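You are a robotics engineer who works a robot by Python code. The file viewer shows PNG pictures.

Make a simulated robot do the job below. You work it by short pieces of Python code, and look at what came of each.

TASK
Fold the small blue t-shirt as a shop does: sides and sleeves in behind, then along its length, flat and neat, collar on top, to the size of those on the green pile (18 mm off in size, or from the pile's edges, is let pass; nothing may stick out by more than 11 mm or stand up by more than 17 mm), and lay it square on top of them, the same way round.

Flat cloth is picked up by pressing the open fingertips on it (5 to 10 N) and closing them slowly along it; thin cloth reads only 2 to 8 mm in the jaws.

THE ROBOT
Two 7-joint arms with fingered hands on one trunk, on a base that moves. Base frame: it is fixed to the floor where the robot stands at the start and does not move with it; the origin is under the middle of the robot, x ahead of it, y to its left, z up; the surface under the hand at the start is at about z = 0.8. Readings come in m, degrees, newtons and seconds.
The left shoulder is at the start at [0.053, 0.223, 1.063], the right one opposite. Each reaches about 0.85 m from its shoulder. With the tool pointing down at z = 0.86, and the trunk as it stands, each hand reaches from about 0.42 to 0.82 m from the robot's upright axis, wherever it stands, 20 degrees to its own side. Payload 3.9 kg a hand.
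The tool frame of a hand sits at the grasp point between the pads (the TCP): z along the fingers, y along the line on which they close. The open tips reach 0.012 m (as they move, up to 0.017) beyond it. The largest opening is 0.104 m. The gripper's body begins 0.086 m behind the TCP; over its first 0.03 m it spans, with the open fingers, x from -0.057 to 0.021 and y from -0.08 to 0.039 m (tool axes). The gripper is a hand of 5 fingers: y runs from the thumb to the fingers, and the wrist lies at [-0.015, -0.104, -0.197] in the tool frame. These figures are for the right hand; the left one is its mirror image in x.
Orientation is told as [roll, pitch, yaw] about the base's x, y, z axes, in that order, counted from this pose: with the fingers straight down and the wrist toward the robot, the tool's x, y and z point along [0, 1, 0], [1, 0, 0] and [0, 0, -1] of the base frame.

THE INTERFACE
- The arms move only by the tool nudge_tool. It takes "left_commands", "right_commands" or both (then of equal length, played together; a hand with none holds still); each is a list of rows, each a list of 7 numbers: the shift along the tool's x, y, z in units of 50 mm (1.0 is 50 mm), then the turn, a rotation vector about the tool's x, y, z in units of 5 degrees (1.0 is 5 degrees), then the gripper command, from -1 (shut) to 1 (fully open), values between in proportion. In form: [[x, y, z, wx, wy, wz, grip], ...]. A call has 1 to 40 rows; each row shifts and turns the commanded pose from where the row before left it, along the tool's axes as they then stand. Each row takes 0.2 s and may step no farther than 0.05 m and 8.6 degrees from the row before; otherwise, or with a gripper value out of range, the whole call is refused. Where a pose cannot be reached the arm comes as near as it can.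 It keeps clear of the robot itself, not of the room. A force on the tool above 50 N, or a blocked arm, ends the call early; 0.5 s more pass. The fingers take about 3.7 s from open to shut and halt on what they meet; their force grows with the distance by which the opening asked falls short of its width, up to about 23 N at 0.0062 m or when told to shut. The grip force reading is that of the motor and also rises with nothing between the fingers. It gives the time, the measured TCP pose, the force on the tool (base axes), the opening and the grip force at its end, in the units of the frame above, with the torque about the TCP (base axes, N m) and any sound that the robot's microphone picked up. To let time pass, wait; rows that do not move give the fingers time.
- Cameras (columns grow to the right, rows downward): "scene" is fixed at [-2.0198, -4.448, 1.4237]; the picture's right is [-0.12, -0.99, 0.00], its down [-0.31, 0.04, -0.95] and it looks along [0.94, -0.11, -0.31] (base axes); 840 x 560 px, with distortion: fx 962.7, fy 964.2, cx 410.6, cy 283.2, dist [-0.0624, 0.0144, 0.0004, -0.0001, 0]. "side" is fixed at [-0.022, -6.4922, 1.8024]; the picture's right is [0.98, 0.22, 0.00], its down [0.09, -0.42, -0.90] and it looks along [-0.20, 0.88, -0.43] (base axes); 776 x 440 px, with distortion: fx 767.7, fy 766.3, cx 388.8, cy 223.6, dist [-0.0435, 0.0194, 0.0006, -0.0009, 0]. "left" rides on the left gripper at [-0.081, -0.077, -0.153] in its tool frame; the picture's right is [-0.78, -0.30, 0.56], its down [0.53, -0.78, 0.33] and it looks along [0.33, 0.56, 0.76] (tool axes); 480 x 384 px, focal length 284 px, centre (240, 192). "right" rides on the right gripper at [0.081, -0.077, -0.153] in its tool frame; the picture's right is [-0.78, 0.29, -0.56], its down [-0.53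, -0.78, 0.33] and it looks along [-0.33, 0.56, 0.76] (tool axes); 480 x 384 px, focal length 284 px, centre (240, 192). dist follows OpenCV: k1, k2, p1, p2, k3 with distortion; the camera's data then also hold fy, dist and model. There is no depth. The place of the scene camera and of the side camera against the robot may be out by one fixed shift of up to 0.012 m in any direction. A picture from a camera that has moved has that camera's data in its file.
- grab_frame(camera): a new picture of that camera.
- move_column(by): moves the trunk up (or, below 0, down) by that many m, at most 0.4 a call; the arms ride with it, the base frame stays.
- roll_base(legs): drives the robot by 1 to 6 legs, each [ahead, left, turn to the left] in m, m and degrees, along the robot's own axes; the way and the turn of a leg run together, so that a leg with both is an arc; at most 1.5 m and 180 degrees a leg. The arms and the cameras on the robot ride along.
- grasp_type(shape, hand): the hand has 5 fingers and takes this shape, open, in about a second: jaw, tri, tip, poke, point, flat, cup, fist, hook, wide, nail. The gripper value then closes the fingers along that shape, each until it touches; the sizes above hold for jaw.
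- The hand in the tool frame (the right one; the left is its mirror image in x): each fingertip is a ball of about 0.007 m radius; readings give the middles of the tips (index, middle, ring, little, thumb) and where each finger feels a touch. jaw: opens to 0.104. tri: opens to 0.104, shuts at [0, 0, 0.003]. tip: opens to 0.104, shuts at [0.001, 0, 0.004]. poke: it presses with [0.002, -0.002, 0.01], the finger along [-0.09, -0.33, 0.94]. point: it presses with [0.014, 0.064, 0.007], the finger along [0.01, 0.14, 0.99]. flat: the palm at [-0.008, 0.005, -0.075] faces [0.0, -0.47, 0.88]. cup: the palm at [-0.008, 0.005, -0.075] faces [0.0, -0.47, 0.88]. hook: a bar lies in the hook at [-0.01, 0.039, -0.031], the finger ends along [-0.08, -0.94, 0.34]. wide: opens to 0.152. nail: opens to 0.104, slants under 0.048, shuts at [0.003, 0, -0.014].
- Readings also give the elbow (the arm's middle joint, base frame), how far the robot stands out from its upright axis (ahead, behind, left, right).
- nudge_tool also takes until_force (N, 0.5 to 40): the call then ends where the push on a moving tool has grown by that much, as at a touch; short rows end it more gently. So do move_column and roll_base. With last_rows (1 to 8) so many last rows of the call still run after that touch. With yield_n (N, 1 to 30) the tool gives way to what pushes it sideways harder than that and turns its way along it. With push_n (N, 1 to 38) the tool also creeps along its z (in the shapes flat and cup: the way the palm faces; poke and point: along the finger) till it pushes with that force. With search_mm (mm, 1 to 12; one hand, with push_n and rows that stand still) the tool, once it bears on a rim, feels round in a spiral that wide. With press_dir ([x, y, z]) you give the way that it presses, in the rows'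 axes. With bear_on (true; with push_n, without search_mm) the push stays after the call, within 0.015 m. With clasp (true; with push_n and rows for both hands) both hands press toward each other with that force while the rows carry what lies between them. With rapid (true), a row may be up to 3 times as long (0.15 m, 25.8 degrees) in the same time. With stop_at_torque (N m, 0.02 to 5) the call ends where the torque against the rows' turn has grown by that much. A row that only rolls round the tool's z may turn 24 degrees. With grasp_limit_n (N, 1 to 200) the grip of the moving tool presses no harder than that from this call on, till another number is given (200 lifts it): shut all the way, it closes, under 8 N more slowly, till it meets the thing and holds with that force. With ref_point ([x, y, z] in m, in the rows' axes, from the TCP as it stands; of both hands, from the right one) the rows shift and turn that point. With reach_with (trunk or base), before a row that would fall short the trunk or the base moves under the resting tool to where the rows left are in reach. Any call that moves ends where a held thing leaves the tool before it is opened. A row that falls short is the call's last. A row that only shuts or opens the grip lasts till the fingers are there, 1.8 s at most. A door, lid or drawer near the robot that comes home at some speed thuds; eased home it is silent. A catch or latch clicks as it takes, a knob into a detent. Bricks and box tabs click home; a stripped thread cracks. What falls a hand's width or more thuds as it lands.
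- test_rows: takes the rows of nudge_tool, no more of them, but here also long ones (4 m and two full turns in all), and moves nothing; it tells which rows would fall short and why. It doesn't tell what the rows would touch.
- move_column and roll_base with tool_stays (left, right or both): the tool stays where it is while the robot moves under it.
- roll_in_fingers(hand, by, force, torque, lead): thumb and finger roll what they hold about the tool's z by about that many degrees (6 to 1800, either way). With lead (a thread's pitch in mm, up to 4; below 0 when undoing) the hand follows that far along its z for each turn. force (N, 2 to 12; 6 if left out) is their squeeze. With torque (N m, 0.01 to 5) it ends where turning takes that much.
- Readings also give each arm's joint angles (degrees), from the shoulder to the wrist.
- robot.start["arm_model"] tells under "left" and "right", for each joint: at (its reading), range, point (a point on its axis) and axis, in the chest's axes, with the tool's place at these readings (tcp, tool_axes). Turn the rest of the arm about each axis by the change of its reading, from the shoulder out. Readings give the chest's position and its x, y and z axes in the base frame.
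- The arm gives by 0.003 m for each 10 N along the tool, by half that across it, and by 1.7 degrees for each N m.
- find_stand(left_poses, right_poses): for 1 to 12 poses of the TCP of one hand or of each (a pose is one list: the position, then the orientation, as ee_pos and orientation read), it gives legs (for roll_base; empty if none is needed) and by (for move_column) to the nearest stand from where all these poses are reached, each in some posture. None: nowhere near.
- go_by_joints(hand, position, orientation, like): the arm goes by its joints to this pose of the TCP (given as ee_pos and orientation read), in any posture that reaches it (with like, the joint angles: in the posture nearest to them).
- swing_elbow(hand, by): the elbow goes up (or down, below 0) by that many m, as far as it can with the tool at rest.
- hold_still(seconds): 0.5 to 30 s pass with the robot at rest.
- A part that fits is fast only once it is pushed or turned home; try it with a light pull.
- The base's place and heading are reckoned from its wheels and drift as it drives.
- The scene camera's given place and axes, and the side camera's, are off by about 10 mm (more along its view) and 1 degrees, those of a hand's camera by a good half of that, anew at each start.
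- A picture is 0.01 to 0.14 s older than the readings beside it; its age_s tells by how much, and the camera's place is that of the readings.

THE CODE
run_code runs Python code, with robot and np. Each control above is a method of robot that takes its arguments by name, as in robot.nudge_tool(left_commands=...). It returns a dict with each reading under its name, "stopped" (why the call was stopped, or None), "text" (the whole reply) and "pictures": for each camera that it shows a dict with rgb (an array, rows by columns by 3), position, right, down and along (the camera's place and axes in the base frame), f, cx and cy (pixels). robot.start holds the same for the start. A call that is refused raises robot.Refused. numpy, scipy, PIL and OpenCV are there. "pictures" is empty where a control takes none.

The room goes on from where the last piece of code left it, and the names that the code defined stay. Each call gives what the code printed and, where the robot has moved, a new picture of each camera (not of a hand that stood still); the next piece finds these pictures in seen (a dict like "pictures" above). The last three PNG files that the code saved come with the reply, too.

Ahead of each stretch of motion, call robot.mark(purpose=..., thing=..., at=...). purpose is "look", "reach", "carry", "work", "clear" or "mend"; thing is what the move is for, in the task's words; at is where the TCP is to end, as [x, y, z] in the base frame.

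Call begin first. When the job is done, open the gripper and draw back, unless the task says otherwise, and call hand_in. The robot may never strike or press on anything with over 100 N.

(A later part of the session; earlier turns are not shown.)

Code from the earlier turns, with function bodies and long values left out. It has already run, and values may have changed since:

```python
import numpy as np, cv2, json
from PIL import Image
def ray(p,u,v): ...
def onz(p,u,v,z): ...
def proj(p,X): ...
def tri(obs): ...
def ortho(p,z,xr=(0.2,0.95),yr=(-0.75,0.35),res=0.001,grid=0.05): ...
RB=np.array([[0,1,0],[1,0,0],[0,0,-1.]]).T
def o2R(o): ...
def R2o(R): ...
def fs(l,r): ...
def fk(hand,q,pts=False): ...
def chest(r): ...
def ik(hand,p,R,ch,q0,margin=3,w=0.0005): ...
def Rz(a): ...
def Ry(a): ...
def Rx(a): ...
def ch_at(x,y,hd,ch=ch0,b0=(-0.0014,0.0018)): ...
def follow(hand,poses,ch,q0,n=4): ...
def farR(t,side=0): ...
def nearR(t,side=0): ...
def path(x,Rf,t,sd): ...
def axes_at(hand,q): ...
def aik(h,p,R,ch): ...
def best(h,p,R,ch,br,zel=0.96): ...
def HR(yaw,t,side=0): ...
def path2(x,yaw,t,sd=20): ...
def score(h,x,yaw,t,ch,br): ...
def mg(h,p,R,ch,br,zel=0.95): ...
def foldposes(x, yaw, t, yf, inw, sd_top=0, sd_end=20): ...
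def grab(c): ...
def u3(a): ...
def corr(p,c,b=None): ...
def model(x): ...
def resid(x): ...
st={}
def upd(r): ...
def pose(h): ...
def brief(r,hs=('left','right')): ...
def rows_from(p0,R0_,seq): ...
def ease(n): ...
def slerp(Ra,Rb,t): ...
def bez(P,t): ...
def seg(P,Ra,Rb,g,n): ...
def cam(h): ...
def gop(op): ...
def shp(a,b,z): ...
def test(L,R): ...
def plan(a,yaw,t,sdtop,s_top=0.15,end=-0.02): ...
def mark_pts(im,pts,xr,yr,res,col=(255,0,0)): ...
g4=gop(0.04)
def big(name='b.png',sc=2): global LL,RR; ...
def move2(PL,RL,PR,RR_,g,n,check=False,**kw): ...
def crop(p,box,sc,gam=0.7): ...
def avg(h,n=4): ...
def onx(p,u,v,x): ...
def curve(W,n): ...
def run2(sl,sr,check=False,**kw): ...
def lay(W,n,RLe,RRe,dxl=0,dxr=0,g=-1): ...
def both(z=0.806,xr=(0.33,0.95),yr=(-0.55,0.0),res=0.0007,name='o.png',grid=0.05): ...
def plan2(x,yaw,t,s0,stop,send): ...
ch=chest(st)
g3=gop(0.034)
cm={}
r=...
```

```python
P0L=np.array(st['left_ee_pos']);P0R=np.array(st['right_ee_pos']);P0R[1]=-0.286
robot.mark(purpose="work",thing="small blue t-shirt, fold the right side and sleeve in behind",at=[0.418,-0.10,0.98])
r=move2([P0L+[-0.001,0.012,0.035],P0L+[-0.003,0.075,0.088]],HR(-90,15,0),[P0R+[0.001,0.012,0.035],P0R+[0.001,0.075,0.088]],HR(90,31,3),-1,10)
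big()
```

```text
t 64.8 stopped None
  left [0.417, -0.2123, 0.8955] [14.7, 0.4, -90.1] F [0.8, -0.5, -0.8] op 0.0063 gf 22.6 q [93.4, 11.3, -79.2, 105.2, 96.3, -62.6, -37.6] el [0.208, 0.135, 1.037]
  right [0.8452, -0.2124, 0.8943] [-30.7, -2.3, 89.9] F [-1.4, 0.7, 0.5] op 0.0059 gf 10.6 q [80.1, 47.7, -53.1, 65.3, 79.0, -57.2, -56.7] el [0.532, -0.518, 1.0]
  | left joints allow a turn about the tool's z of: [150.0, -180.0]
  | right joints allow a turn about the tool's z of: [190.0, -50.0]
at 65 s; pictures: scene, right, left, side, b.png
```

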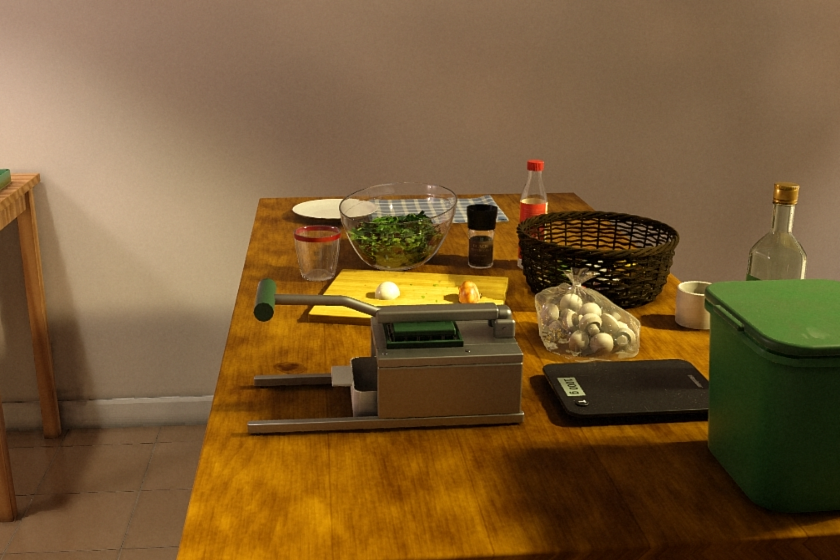

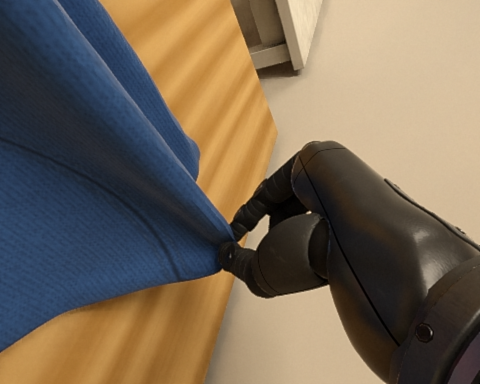

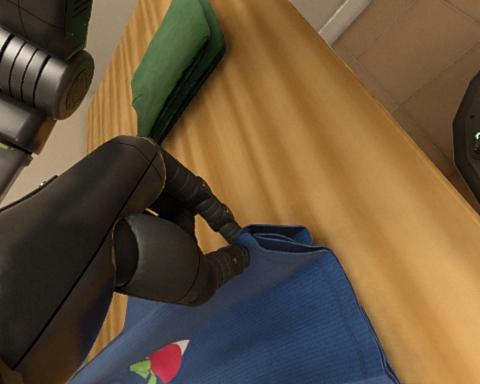

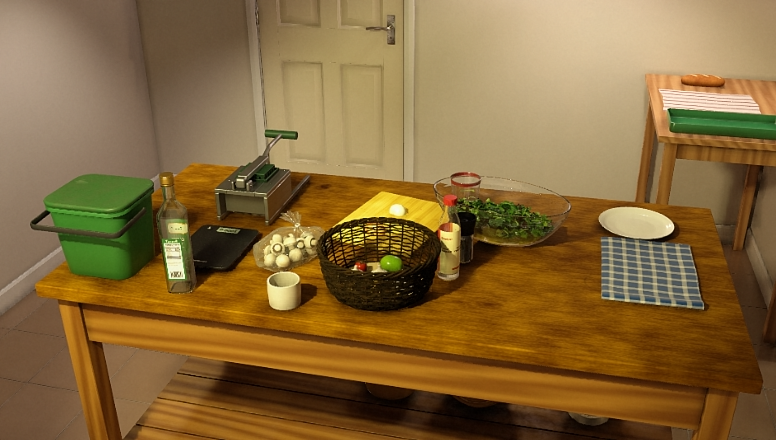

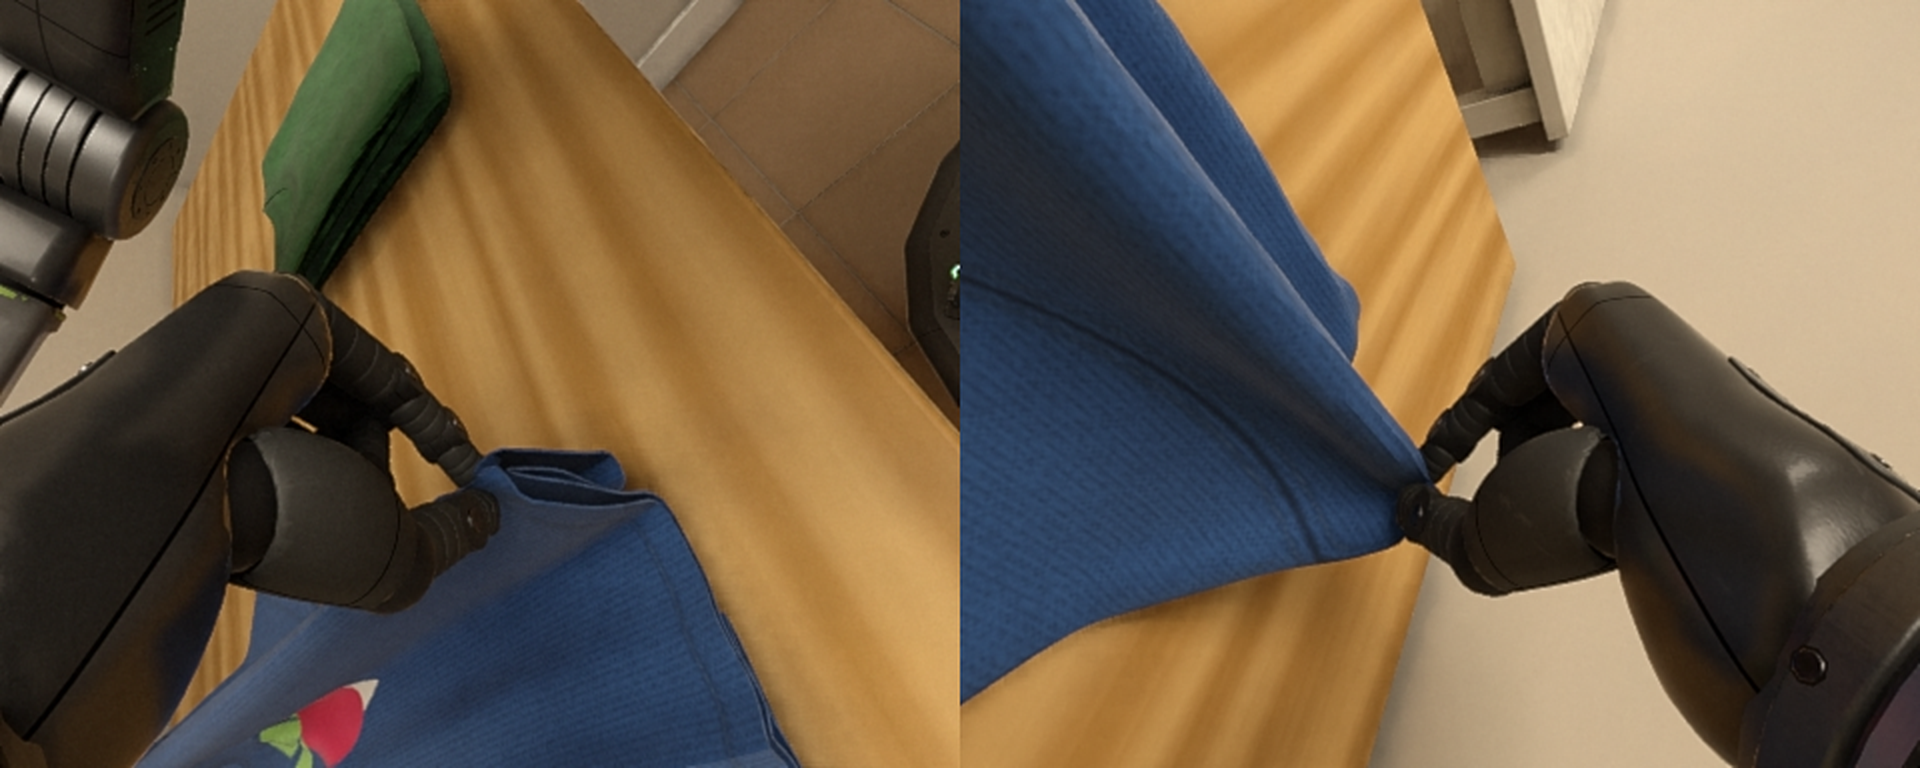

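```python
r=move2([[0.417,-0.108,0.985]],HR(-90,15,0),[[0.845,-0.108,0.985]],HR(90,33,3),-1,10)
big();both(0.805)
```

```text
t 68.1 stopped None
  left [0.4168, -0.108, 0.9845] [14.8, 0.1, -89.9] F [0.7, -0.4, -0.8] op 0.0063 gf 23.0 q [99.1, 22.1, -68.9, 100.0, 111.3, -75.3, -49.6] el [0.162, 0.178, 1.072]
  right [0.8453, -0.108, 0.9847] [-33.1, -3.3, 90.0] F [-1.4, 1.1, 0.2] op 0.0059 gf 10.8 q [94.5, 32.0, -56.9, 51.5, 73.3, -60.8, -52.8] el [0.544, -0.424, 1.053]
  | left joints allow a turn about the tool's z of: [140.0, -230.0]
  | right joints allow a turn about the tool's z of: [150.0, -20.0]
at 69 s; pictures: scene, right, left, side, b.png, o.png
```

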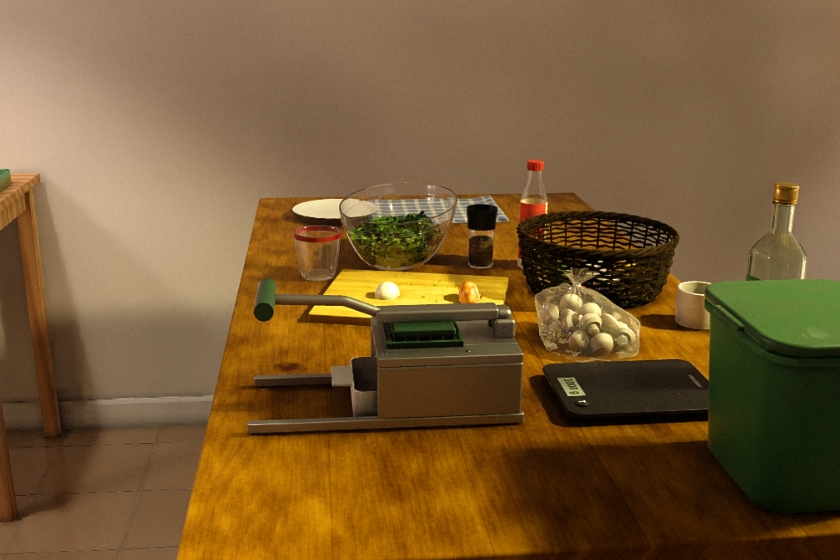

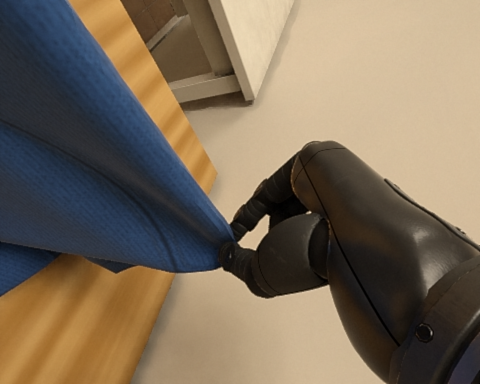

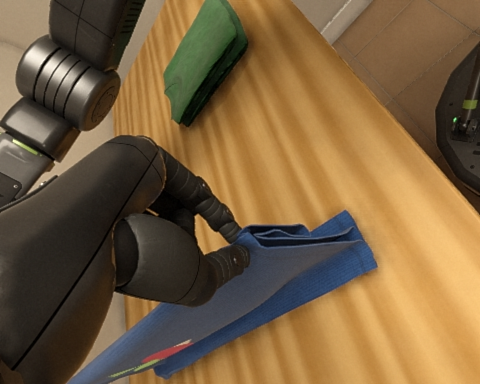

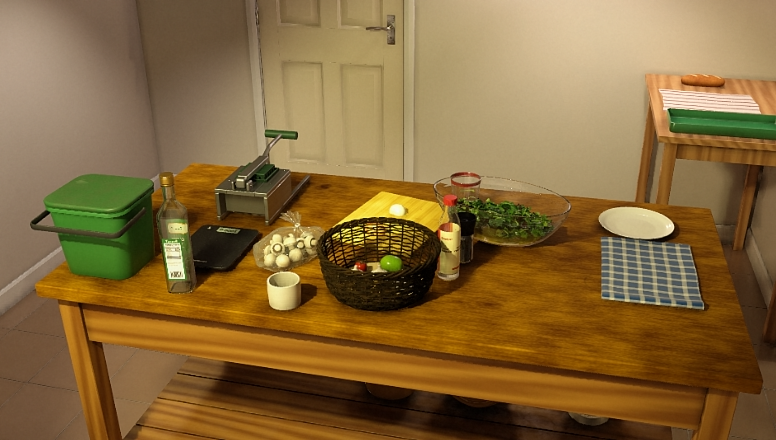

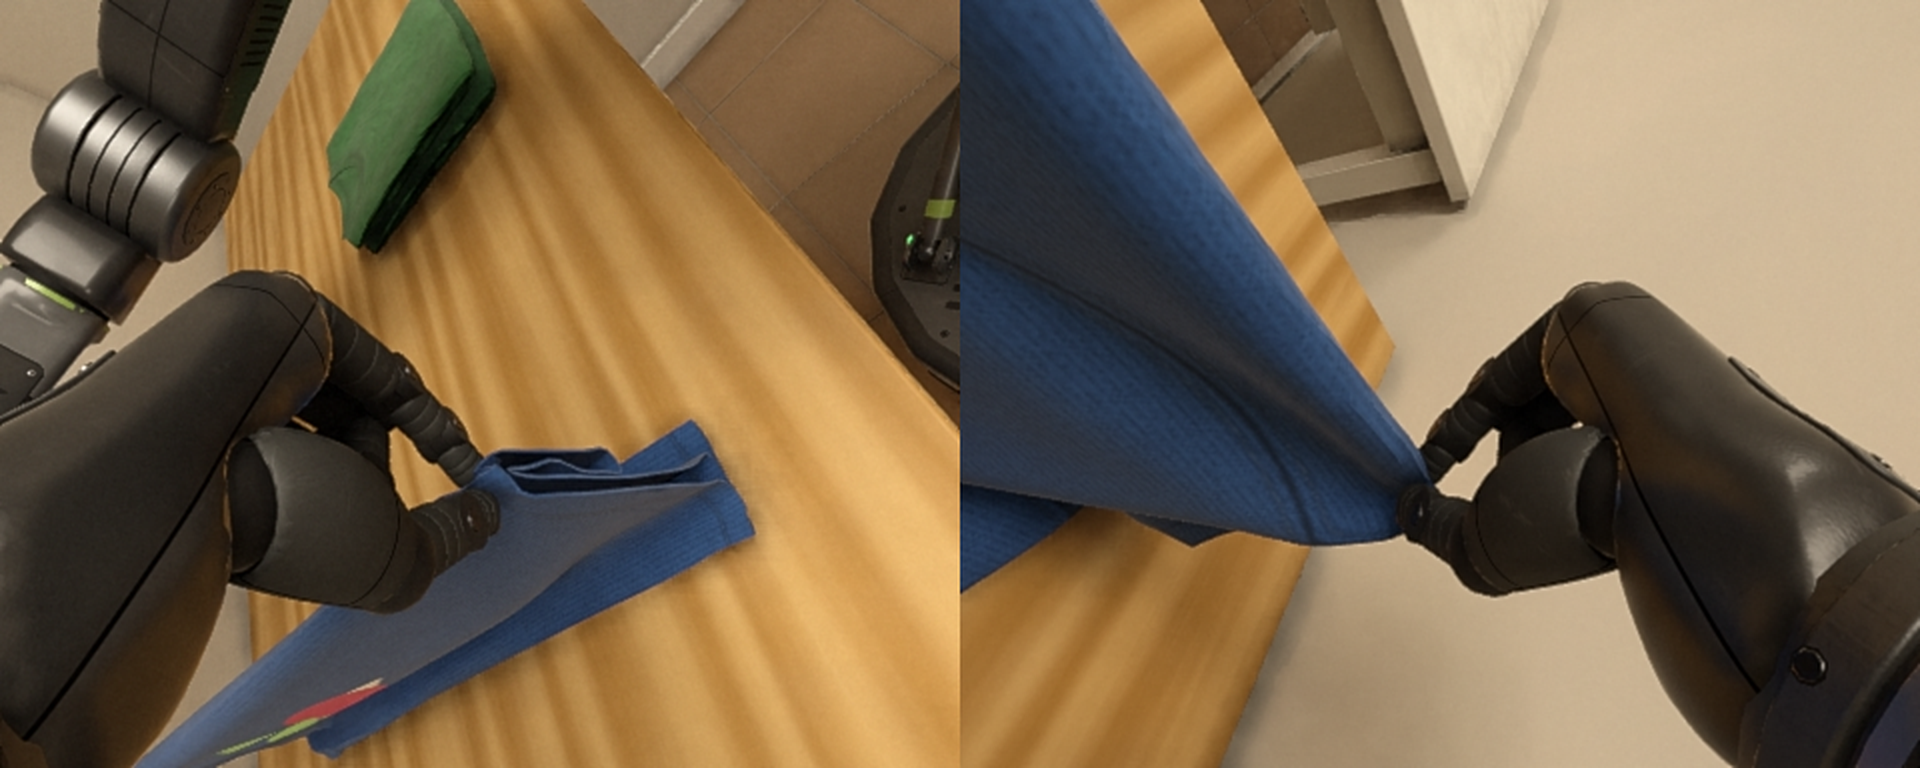

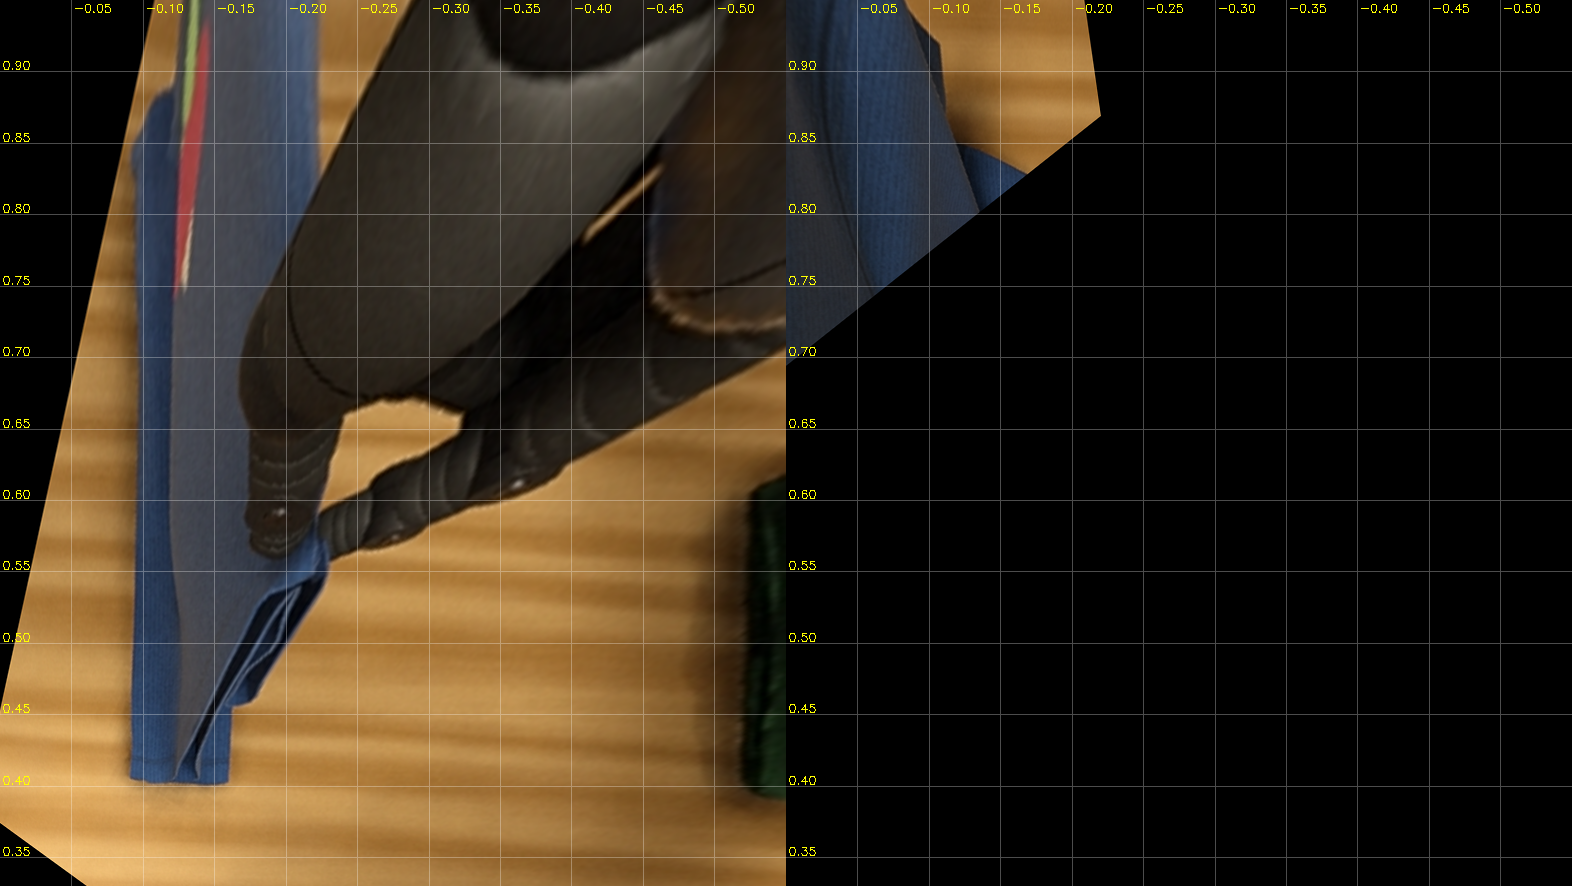

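```python
def ony(p,u,v,y):
    o,d=ray(p,u,v);return o+d*(y-o[1])/d[1]
print(RR['position'])
for uv in [(174,272),(100,262),(0,242)]:
    print(uv,[ony(RR,*uv,y).round(3) for y in (-0.11,-0.12,-0.13)])
print('flap2 bottom',onx(LL,310,232,0.398),'bend',onz(LL,361,240,0.812),onz(LL,352,228,0.812))
A=avg('right');Image.fromarray(crop(A,(0,100,260,330),5,0.6)).save('c.png')
```

```text
[ 0.68999836 -0.19013993  1.06766793]
(174, 272) [array([ 0.892, -0.11 ,  0.904]), array([ 0.867, -0.12 ,  0.924]), array([ 0.842, -0.13 ,  0.945])]
(100, 262) [array([ 0.885, -0.11 ,  0.815]), array([ 0.861, -0.12 ,  0.847]), array([ 0.837, -0.13 ,  0.878])]
(0, 242) [array([ 0.856, -0.11 ,  0.681]), array([ 0.835, -0.12 ,  0.729]), array([ 0.814, -0.13 ,  0.778])]
flap2 bottom [ 0.398      -0.11468593  0.91479994] bend [ 0.40303608 -0.11918181  0.812     ] [ 0.40460278 -0.13477285  0.812     ]
at 69 s; pictures: c.png
```

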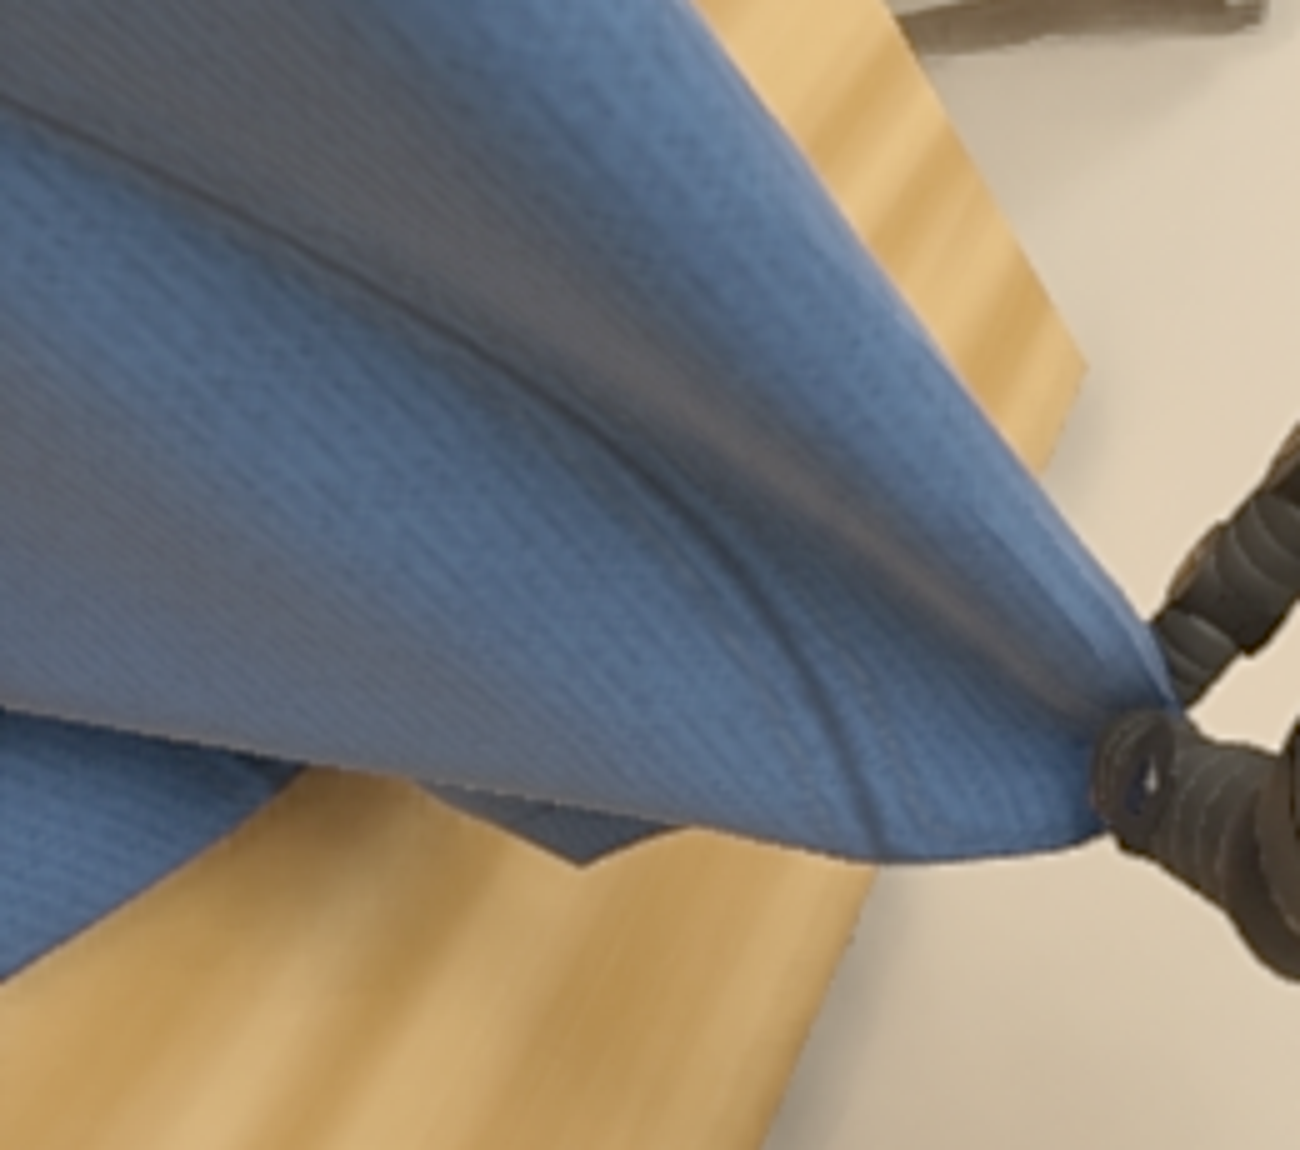

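```python
pl,Rl=pose('left');pr,Rr=pose('right')
up=[(0.006,0.006),(0.012,0.011),(0.015,0.013),(0.015,0.012)]
W=[(0.015,0.012),(0.011,-0.002),(-0.035,-0.048),(-0.10,-0.112),(-0.146,-0.152),(-0.178,-0.165)]
n=22;C=curve(W,n);T=ease(n)
sl=[(pl+[0,a,b],Rl,-1) for a,b in up]+[(pl+[0,c[0],c[1]],slerp(Rl,HR(-90,15,18),t),-1) for c,t in zip(C,T)]
sr=[(pr+[0,a,b],Rr,-1) for a,b in up]+[(pr+[0,c[0],c[1]],slerp(Rr,HR(90,30,18),t),-1) for c,t in zip(C,T)]
robot.mark(purpose="work",thing="small blue t-shirt, fold the right side and sleeve in behind",at=sl[-1][0].round(3).tolist())
r=run2(sl,sr)
if r: big();both(0.81)
```

```text
t 74.2 stopped None
  left [0.4173, -0.2873, 0.8196] [15.0, 17.7, -89.9] F [-0.3, 0.1, -0.5] op 0.0061 gf 22.2 q [96.4, -8.9, -92.3, 98.3, 81.0, -65.7, -22.5] el [0.27, 0.038, 1.047]
  right [0.8454, -0.2869, 0.8201] [-30.1, -17.9, 89.9] F [-1.3, 1.2, -0.1] op 0.0059 gf 10.2 q [56.7, 56.8, -37.9, 66.6, 104.1, -43.4, -79.3] el [0.493, -0.589, 0.946]
  | left joints allow a turn about the tool's z of: [50.0, -100.0]
  | right joints allow a turn about the tool's z of: [20.0, -110.0]
at 74 s; pictures: scene, right, left, side, b.png, o.png
```

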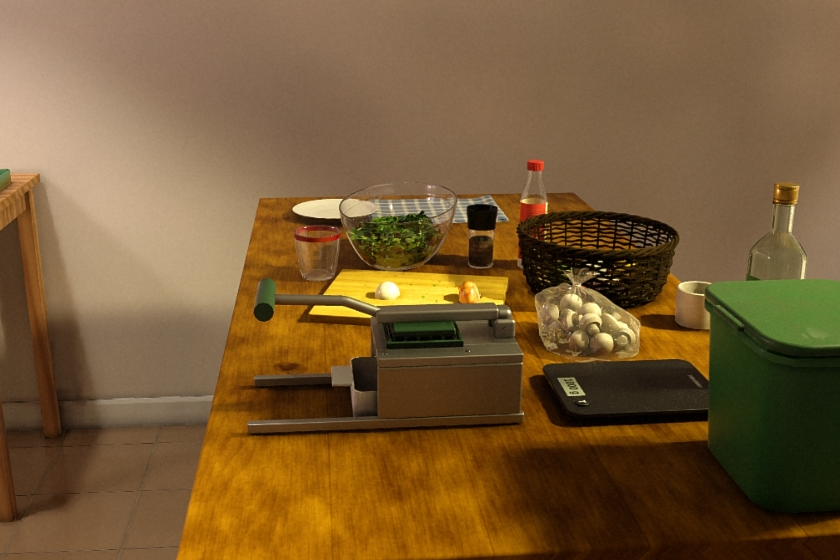

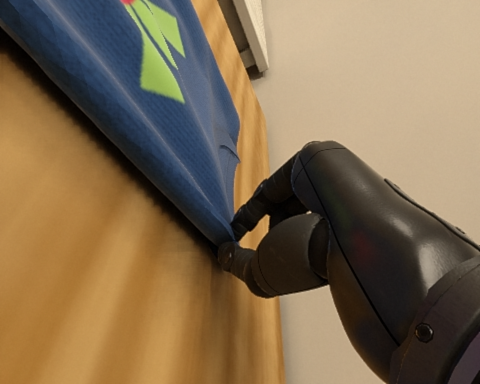

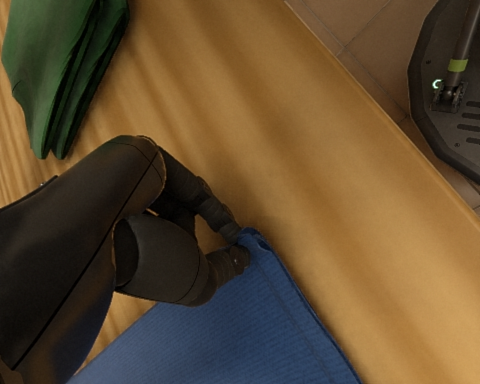

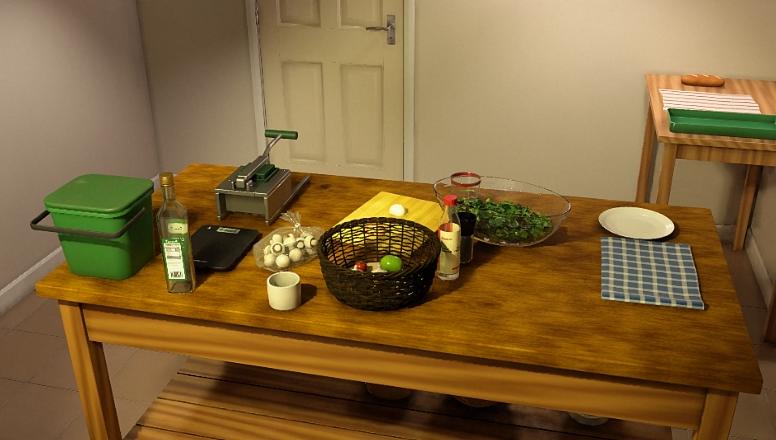

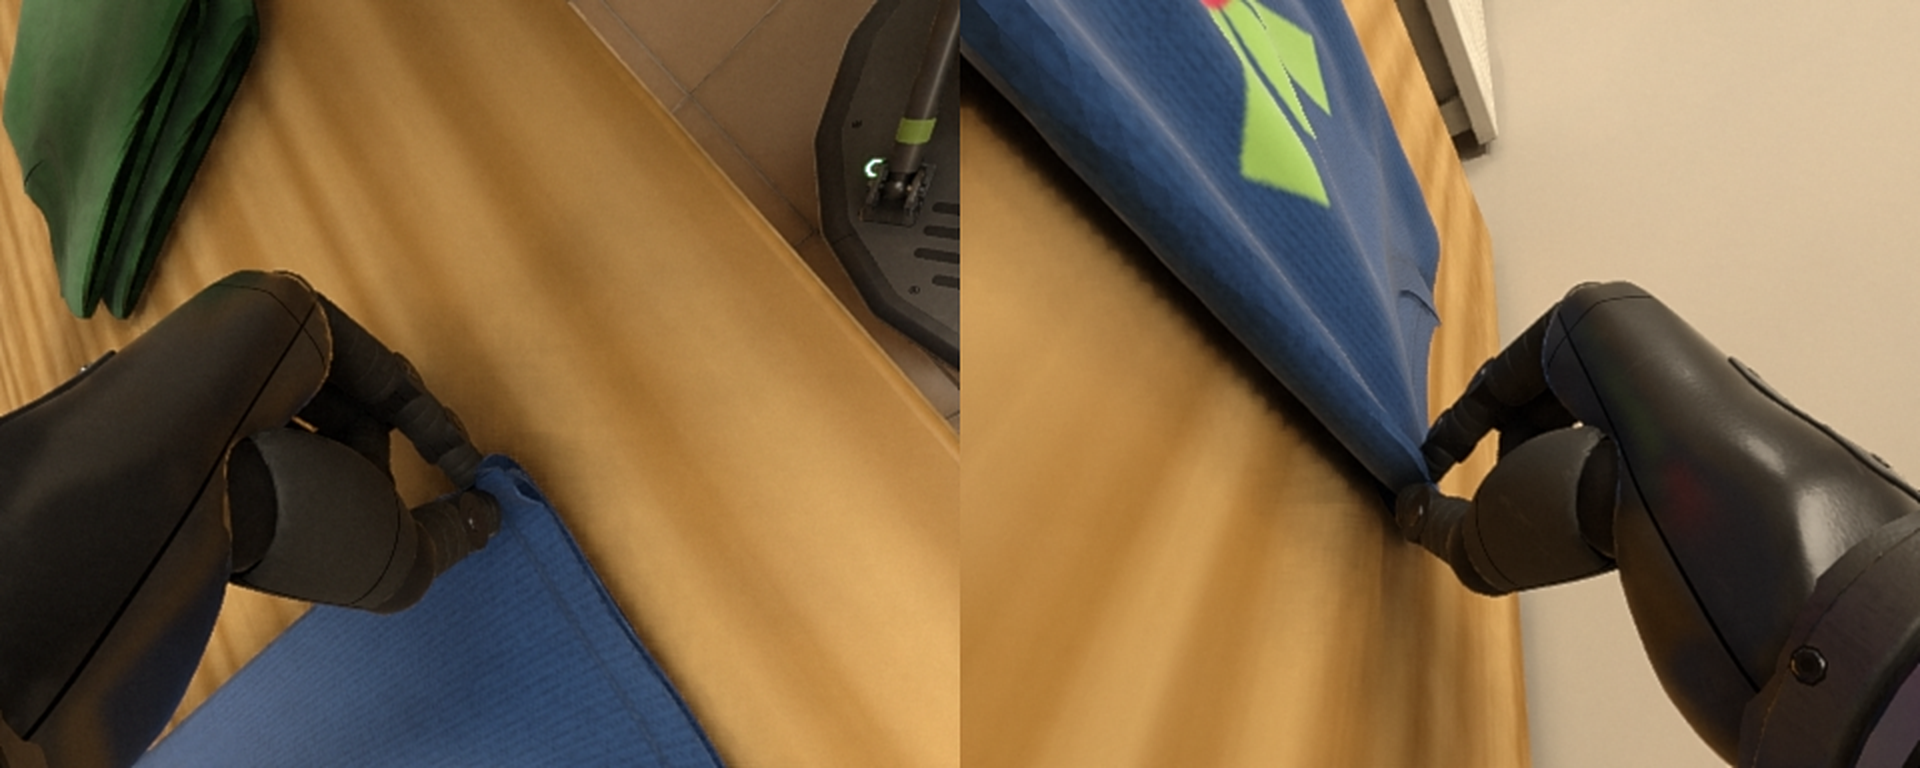

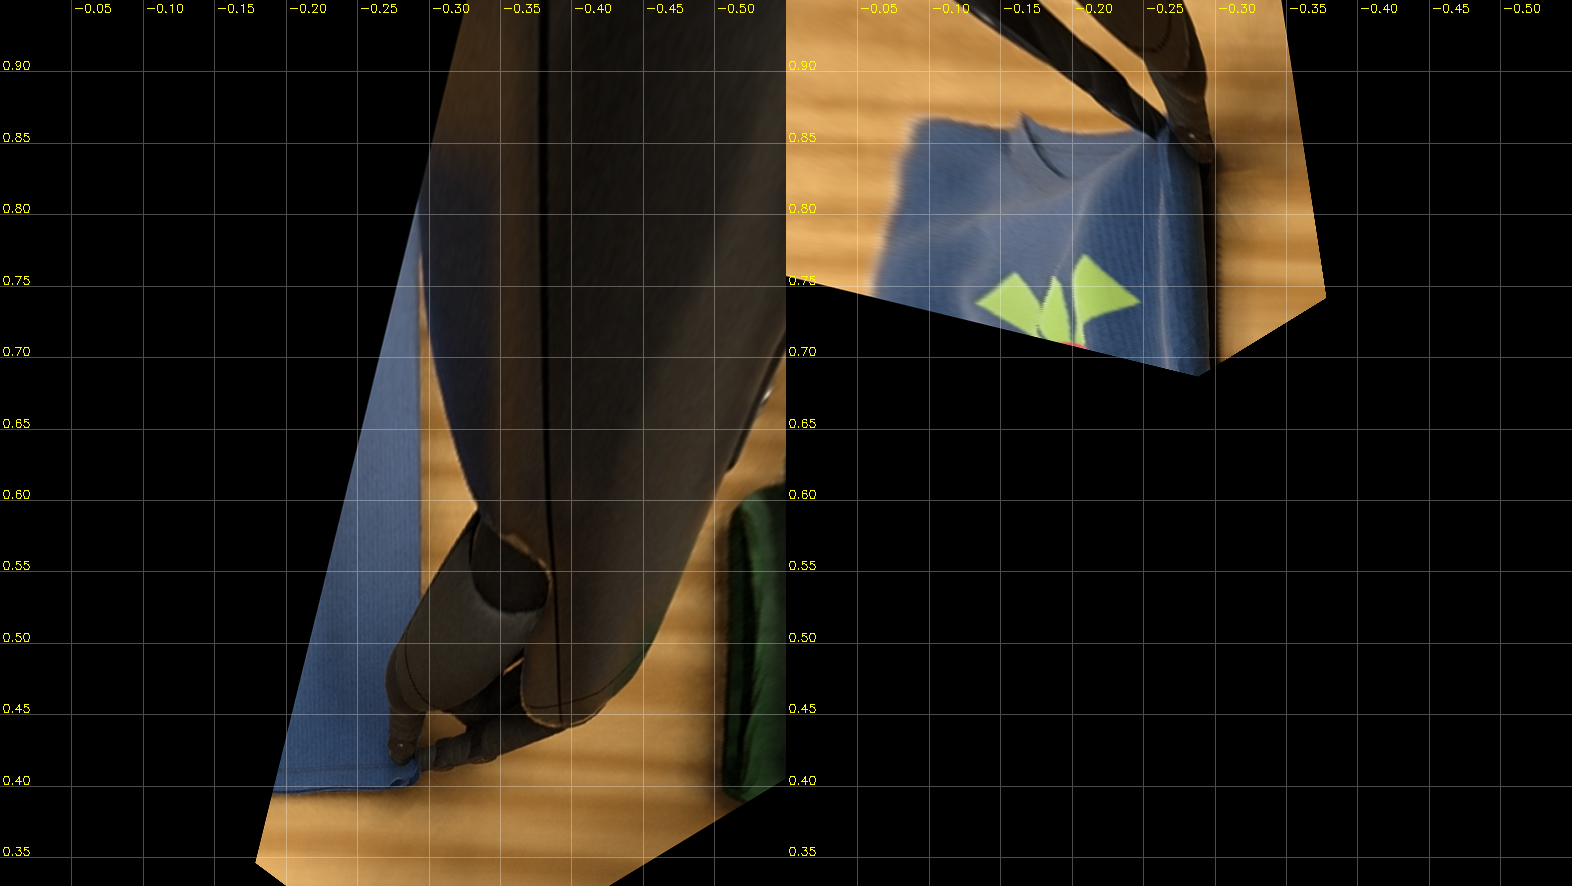

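```python
pl,Rl=pose('left');pr,Rr=pose('right')
robot.mark(purpose="clear",thing="small blue t-shirt",at=[0.44,-0.25,1.0])
g=gop(0.03)
T=[0.1,0.3,0.55,0.8,1,1]
dl=np.array([0,-0.011,0.002]);dr=np.array([0,-0.011,0.002])
sl=[(pl+dl*t,Rl,g) for t in T]+seg([pl+dl,pl+dl+[0,0,0.12],[0.46,-0.16,1.0]],Rl,HR(-70,10,0),g,14)
sr=[(pr+dr*t,Rr,g) for t in T]+seg([pr+dr,pr+dr+[0,0,0.12],[0.72,-0.34,1.02]],Rr,HR(60,15,0),g,14)
r=run2(sl,sr)
if r: big();both(0.812,yr=(-0.42,0.02))
```

```text
t 78.8 stopped None
  left [0.4595, -0.1603, 1.0001] [9.5, -3.2, -70.4] F [0.3, -0.2, -0.6] op 0.0317 gf 0.0 q [105.3, 14.3, -74.5, 95.0, 105.6, -65.7, -25.4] el [0.194, 0.147, 1.104]
  right [0.72, -0.3402, 1.0195] [-12.9, -7.4, 61.0] F [-0.3, 0.6, 0.0] op 0.0317 gf 0.0 q [82.1, 73.6, -43.2, 100.2, 81.3, -75.9, -6.9] el [0.479, -0.65, 1.046]
  | left joints allow a turn about the tool's z of: [110.0, -180.0]
  | right joints allow a turn about the tool's z of: [180.0, -150.0]
at 79 s; pictures: scene, right, left, side, b.png, o.png
```

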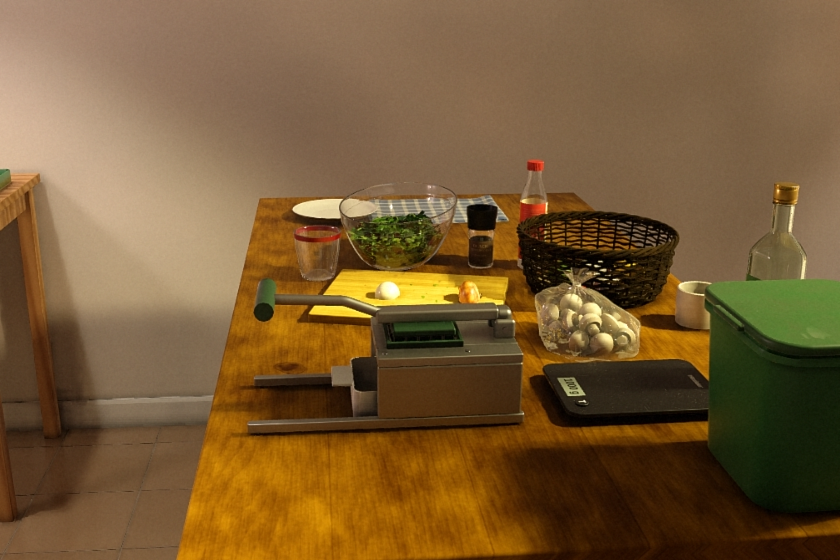

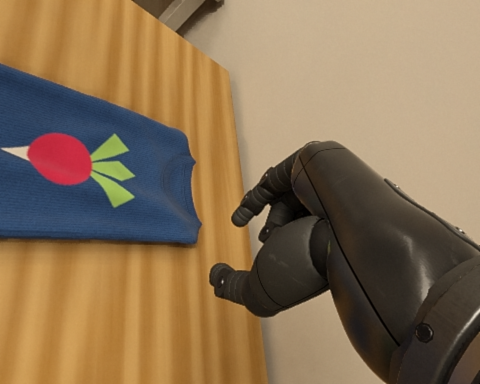

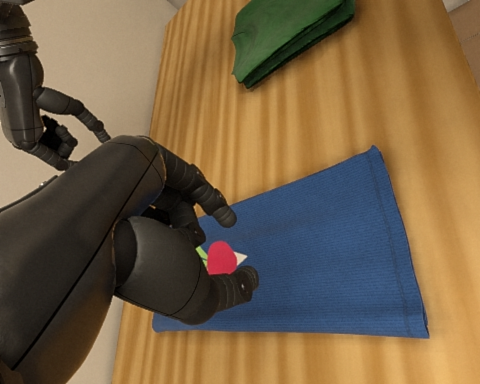

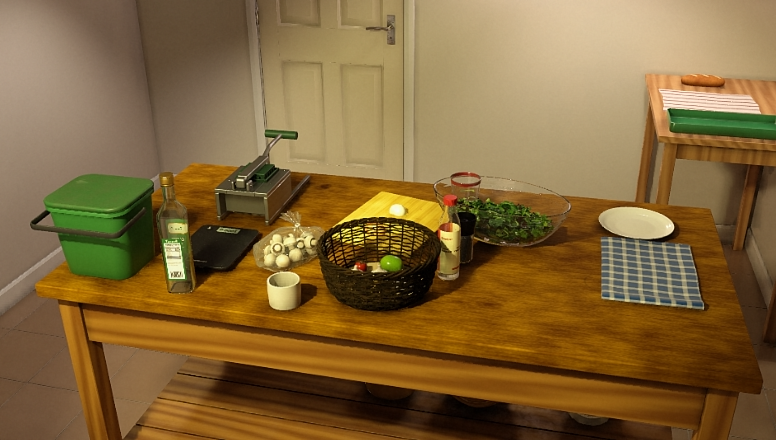

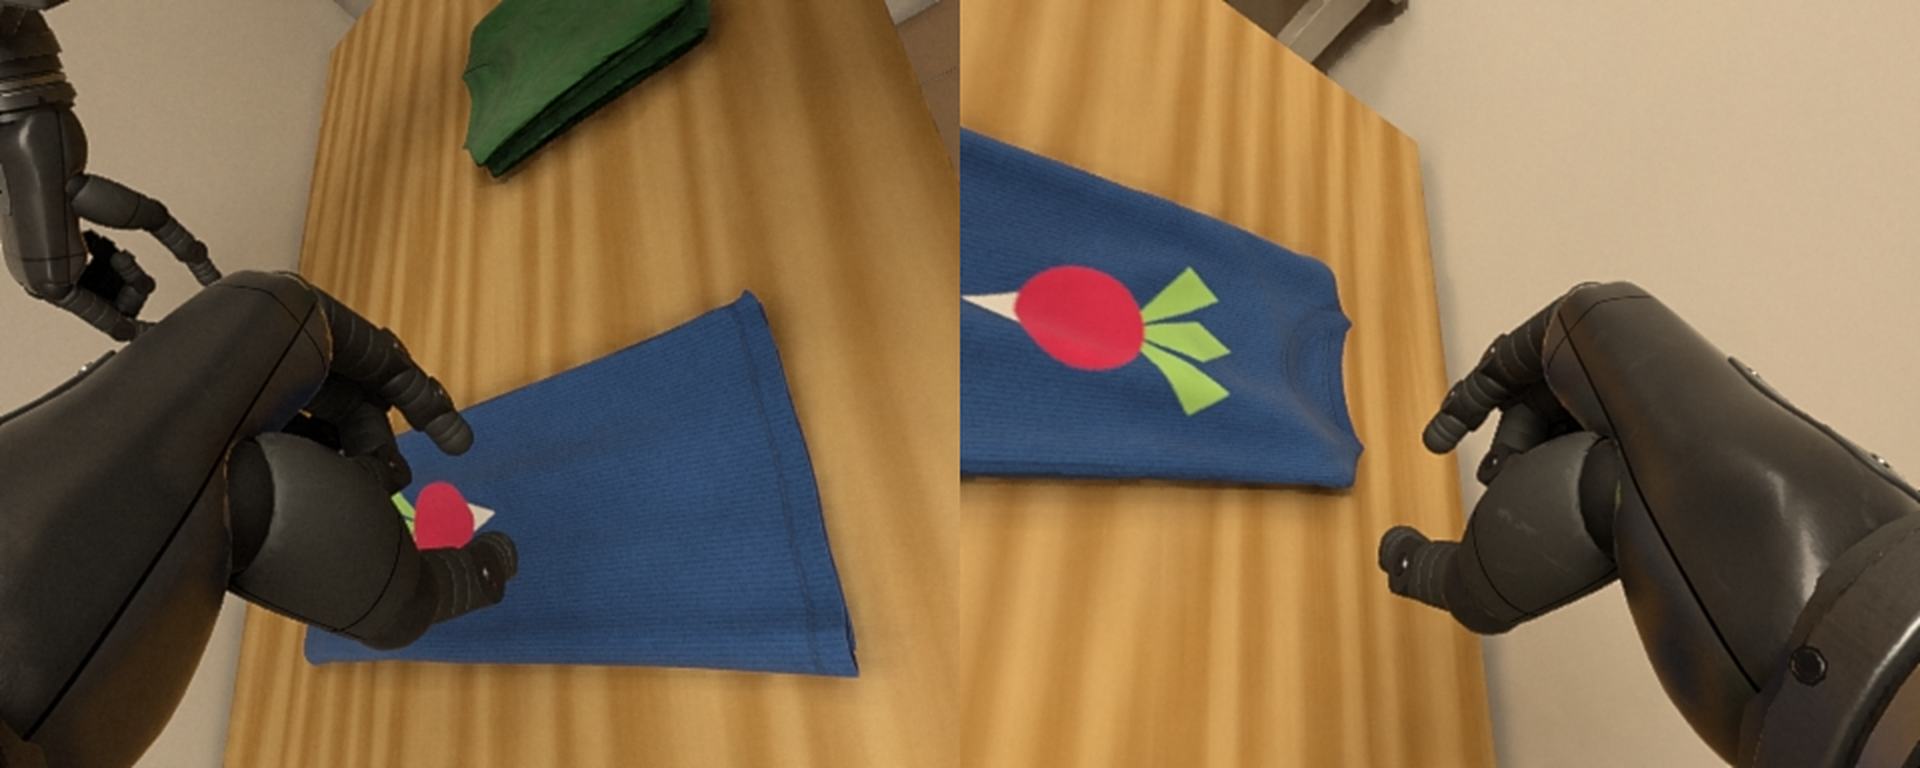

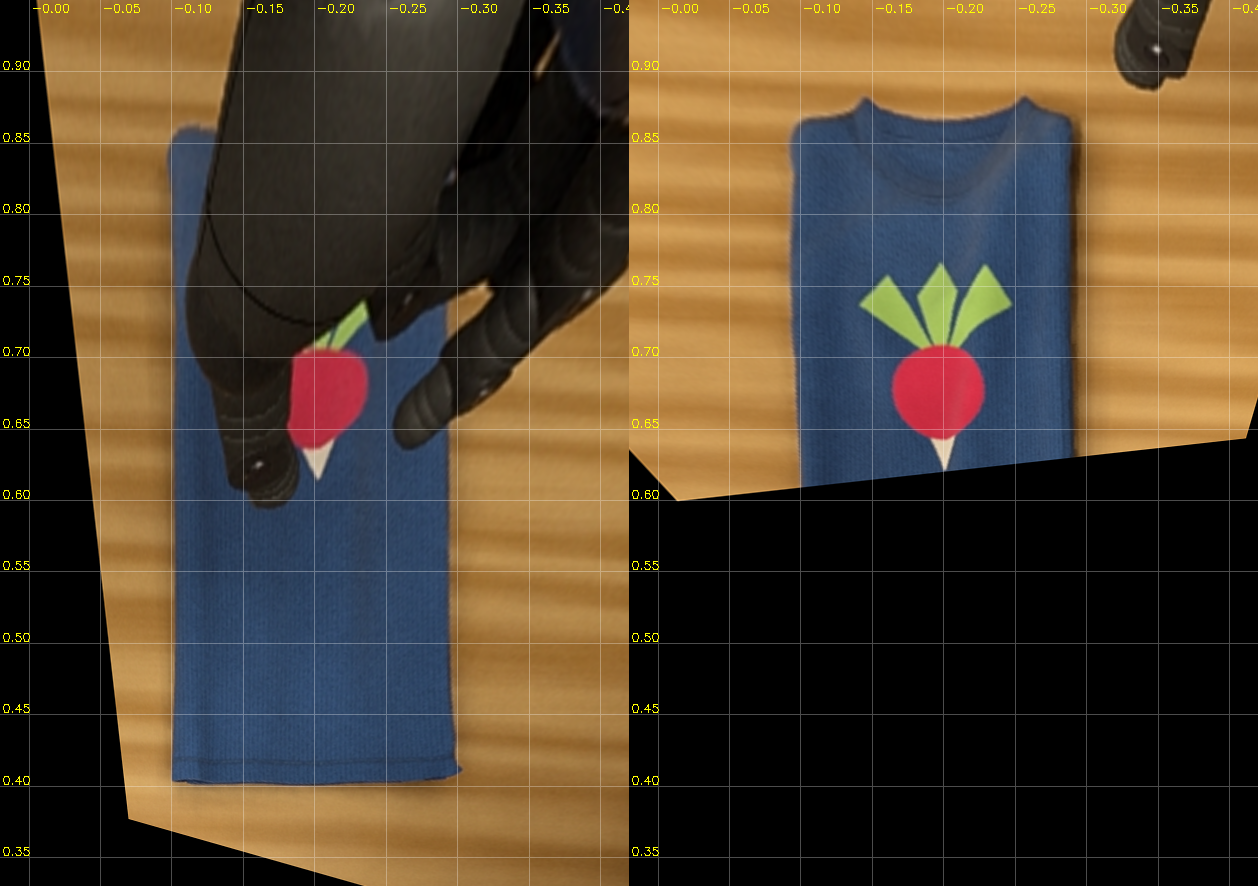

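```python
def PR(h,pitch,tau=22): return Ry(-pitch)@Rx(-tau if h=='left' else tau)@RB
def pick(h):
    y=-0.197+(0.078 if h=='left' else -0.078)
    return [([0.638,y,0.9],PR(h,0)),([0.638,y,0.813],PR(h,0)),([0.66,y,0.95],PR(h,10)),([0.68,y,1.09],PR(h,20))]
def place(h,pe=35):
    y=-0.615+(0.078 if h=='left' else -0.078)
    return [([0.68,y,1.09],PR(h,20)),([0.66,y,1.04],PR(h,20)),([0.54,y,0.93],PR(h,25)),([0.405,y,0.845],PR(h,pe)),([0.385,y,0.90],PR(h,pe)),([0.42,y,1.05],PR(h,10))]
for xb in (-0.1,-0.05,0.0):
    for yb in (-0.2,-0.3,-0.41,-0.5,-0.58):
        ch=ch_at(xb,yb,0)
        print(xb,yb,'pick',[[mg(h,p,R,ch,-1,0.9) for p,R in pick(h)] for h in('left','right')],'place',[[mg(h,p,R,ch,-1,0.9) for p,R in place(h)] for h in('left','right')])
```

```text
-0.1 -0.2 pick [[43, 42, 44, 41], [42, 41, 43, 40]] place [[-1, -1, -1, -1, -1, -1], [-1, -1, 64, 50, 44, 47]]
-0.1 -0.3 pick [[51, 49, 54, 47], [27, 26, 29, 25]] place [[-1, -1, -1, -1, -1, -1], [-1, 32, 58, 33, 26, 45]]
-0.1 -0.41 pick [[41, 38, 44, 35], [-1, -1, -1, -1]] place [[-1, -1, 31, 33, 27, 33], [38, 53, 45, 19, 12, 32]]
-0.1 -0.5 pick [[13, -1, 22, -1], [-1, -1, -1, -1]] place [[23, 31, 46, 22, 14, 35], [46, 58, 40, 13, 5, 27]]
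-0.1 -0.58 pick [[-1, -1, -1, -1], [-1, -1, -1, -1]] place [[36, 42, 41, 15, 7, 29], [44, 50, 39, 12, 4, 26]]
-0.05 -0.2 pick [[52, 51, 52, 50], [50, 50, 51, 49]] place [[-1, -1, -1, -1, -1, -1], [-1, 26, 64, 42, 38, 48]]
-0.05 -0.3 pick [[62, 61, 63, 60], [37, 36, 37, 35]] place [[-1, -1, -1, -1, -1, -1], [42, 56, 46, 25, 19, 36]]
-0.05 -0.41 pick [[62, 61, 65, 59], [18, -1, 19, -1]] place [[18, 23, 33, 23, 20, 34], [60, 67, 34, 11, 4, 23]]
-0.05 -0.5 pick [[49, 47, 52, 44], [-1, -1, -1, -1]] place [[34, 38, 36, 14, 7, 26], [61, 64, 28, 4, -1, 17]]
-0.05 -0.58 pick [[24, 19, 29, -1], [-1, -1, -1, -1]] place [[45, 50, 30, 6, -1, 19], [53, 58, 27, 3, -1, 16]]
0.0 -0.2 pick [[56, 57, 54, 56], [56, 56, 55, 55]] place [[-1, -1, -1, -1, -1, -1], [36, 51, 54, 37, 31, 46]]
0.0 -0.3 pick [[56, 57, 54, 59], [42, 42, 43, 41]] place [[-1, -1, -1, -1, -1, -1], [59, 65, 36, 20, 14, 29]]
0.0 -0.41 pick [[62, 64, 61, 61], [24, 24, 25, 23]] place [[25, 28, 34, 13, 7, 30], [61, 56, 23, 4, -1, 15]]
0.0 -0.5 pick [[61, 66, 65, 60], [-1, -1, -1, -1]] place [[40, 43, 26, 7, 0, 17], [60, 51, 17, -1, -1, 8]]
0.0 -0.58 pick [[51, 49, 53, 46], [-1, -1, -1, -1]] place [[51, 52, 19, -1, -1, 10], [59, 50, 17, -1, -1, 7]]
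at 79 s; pictures: none, as the robot has not moved
```

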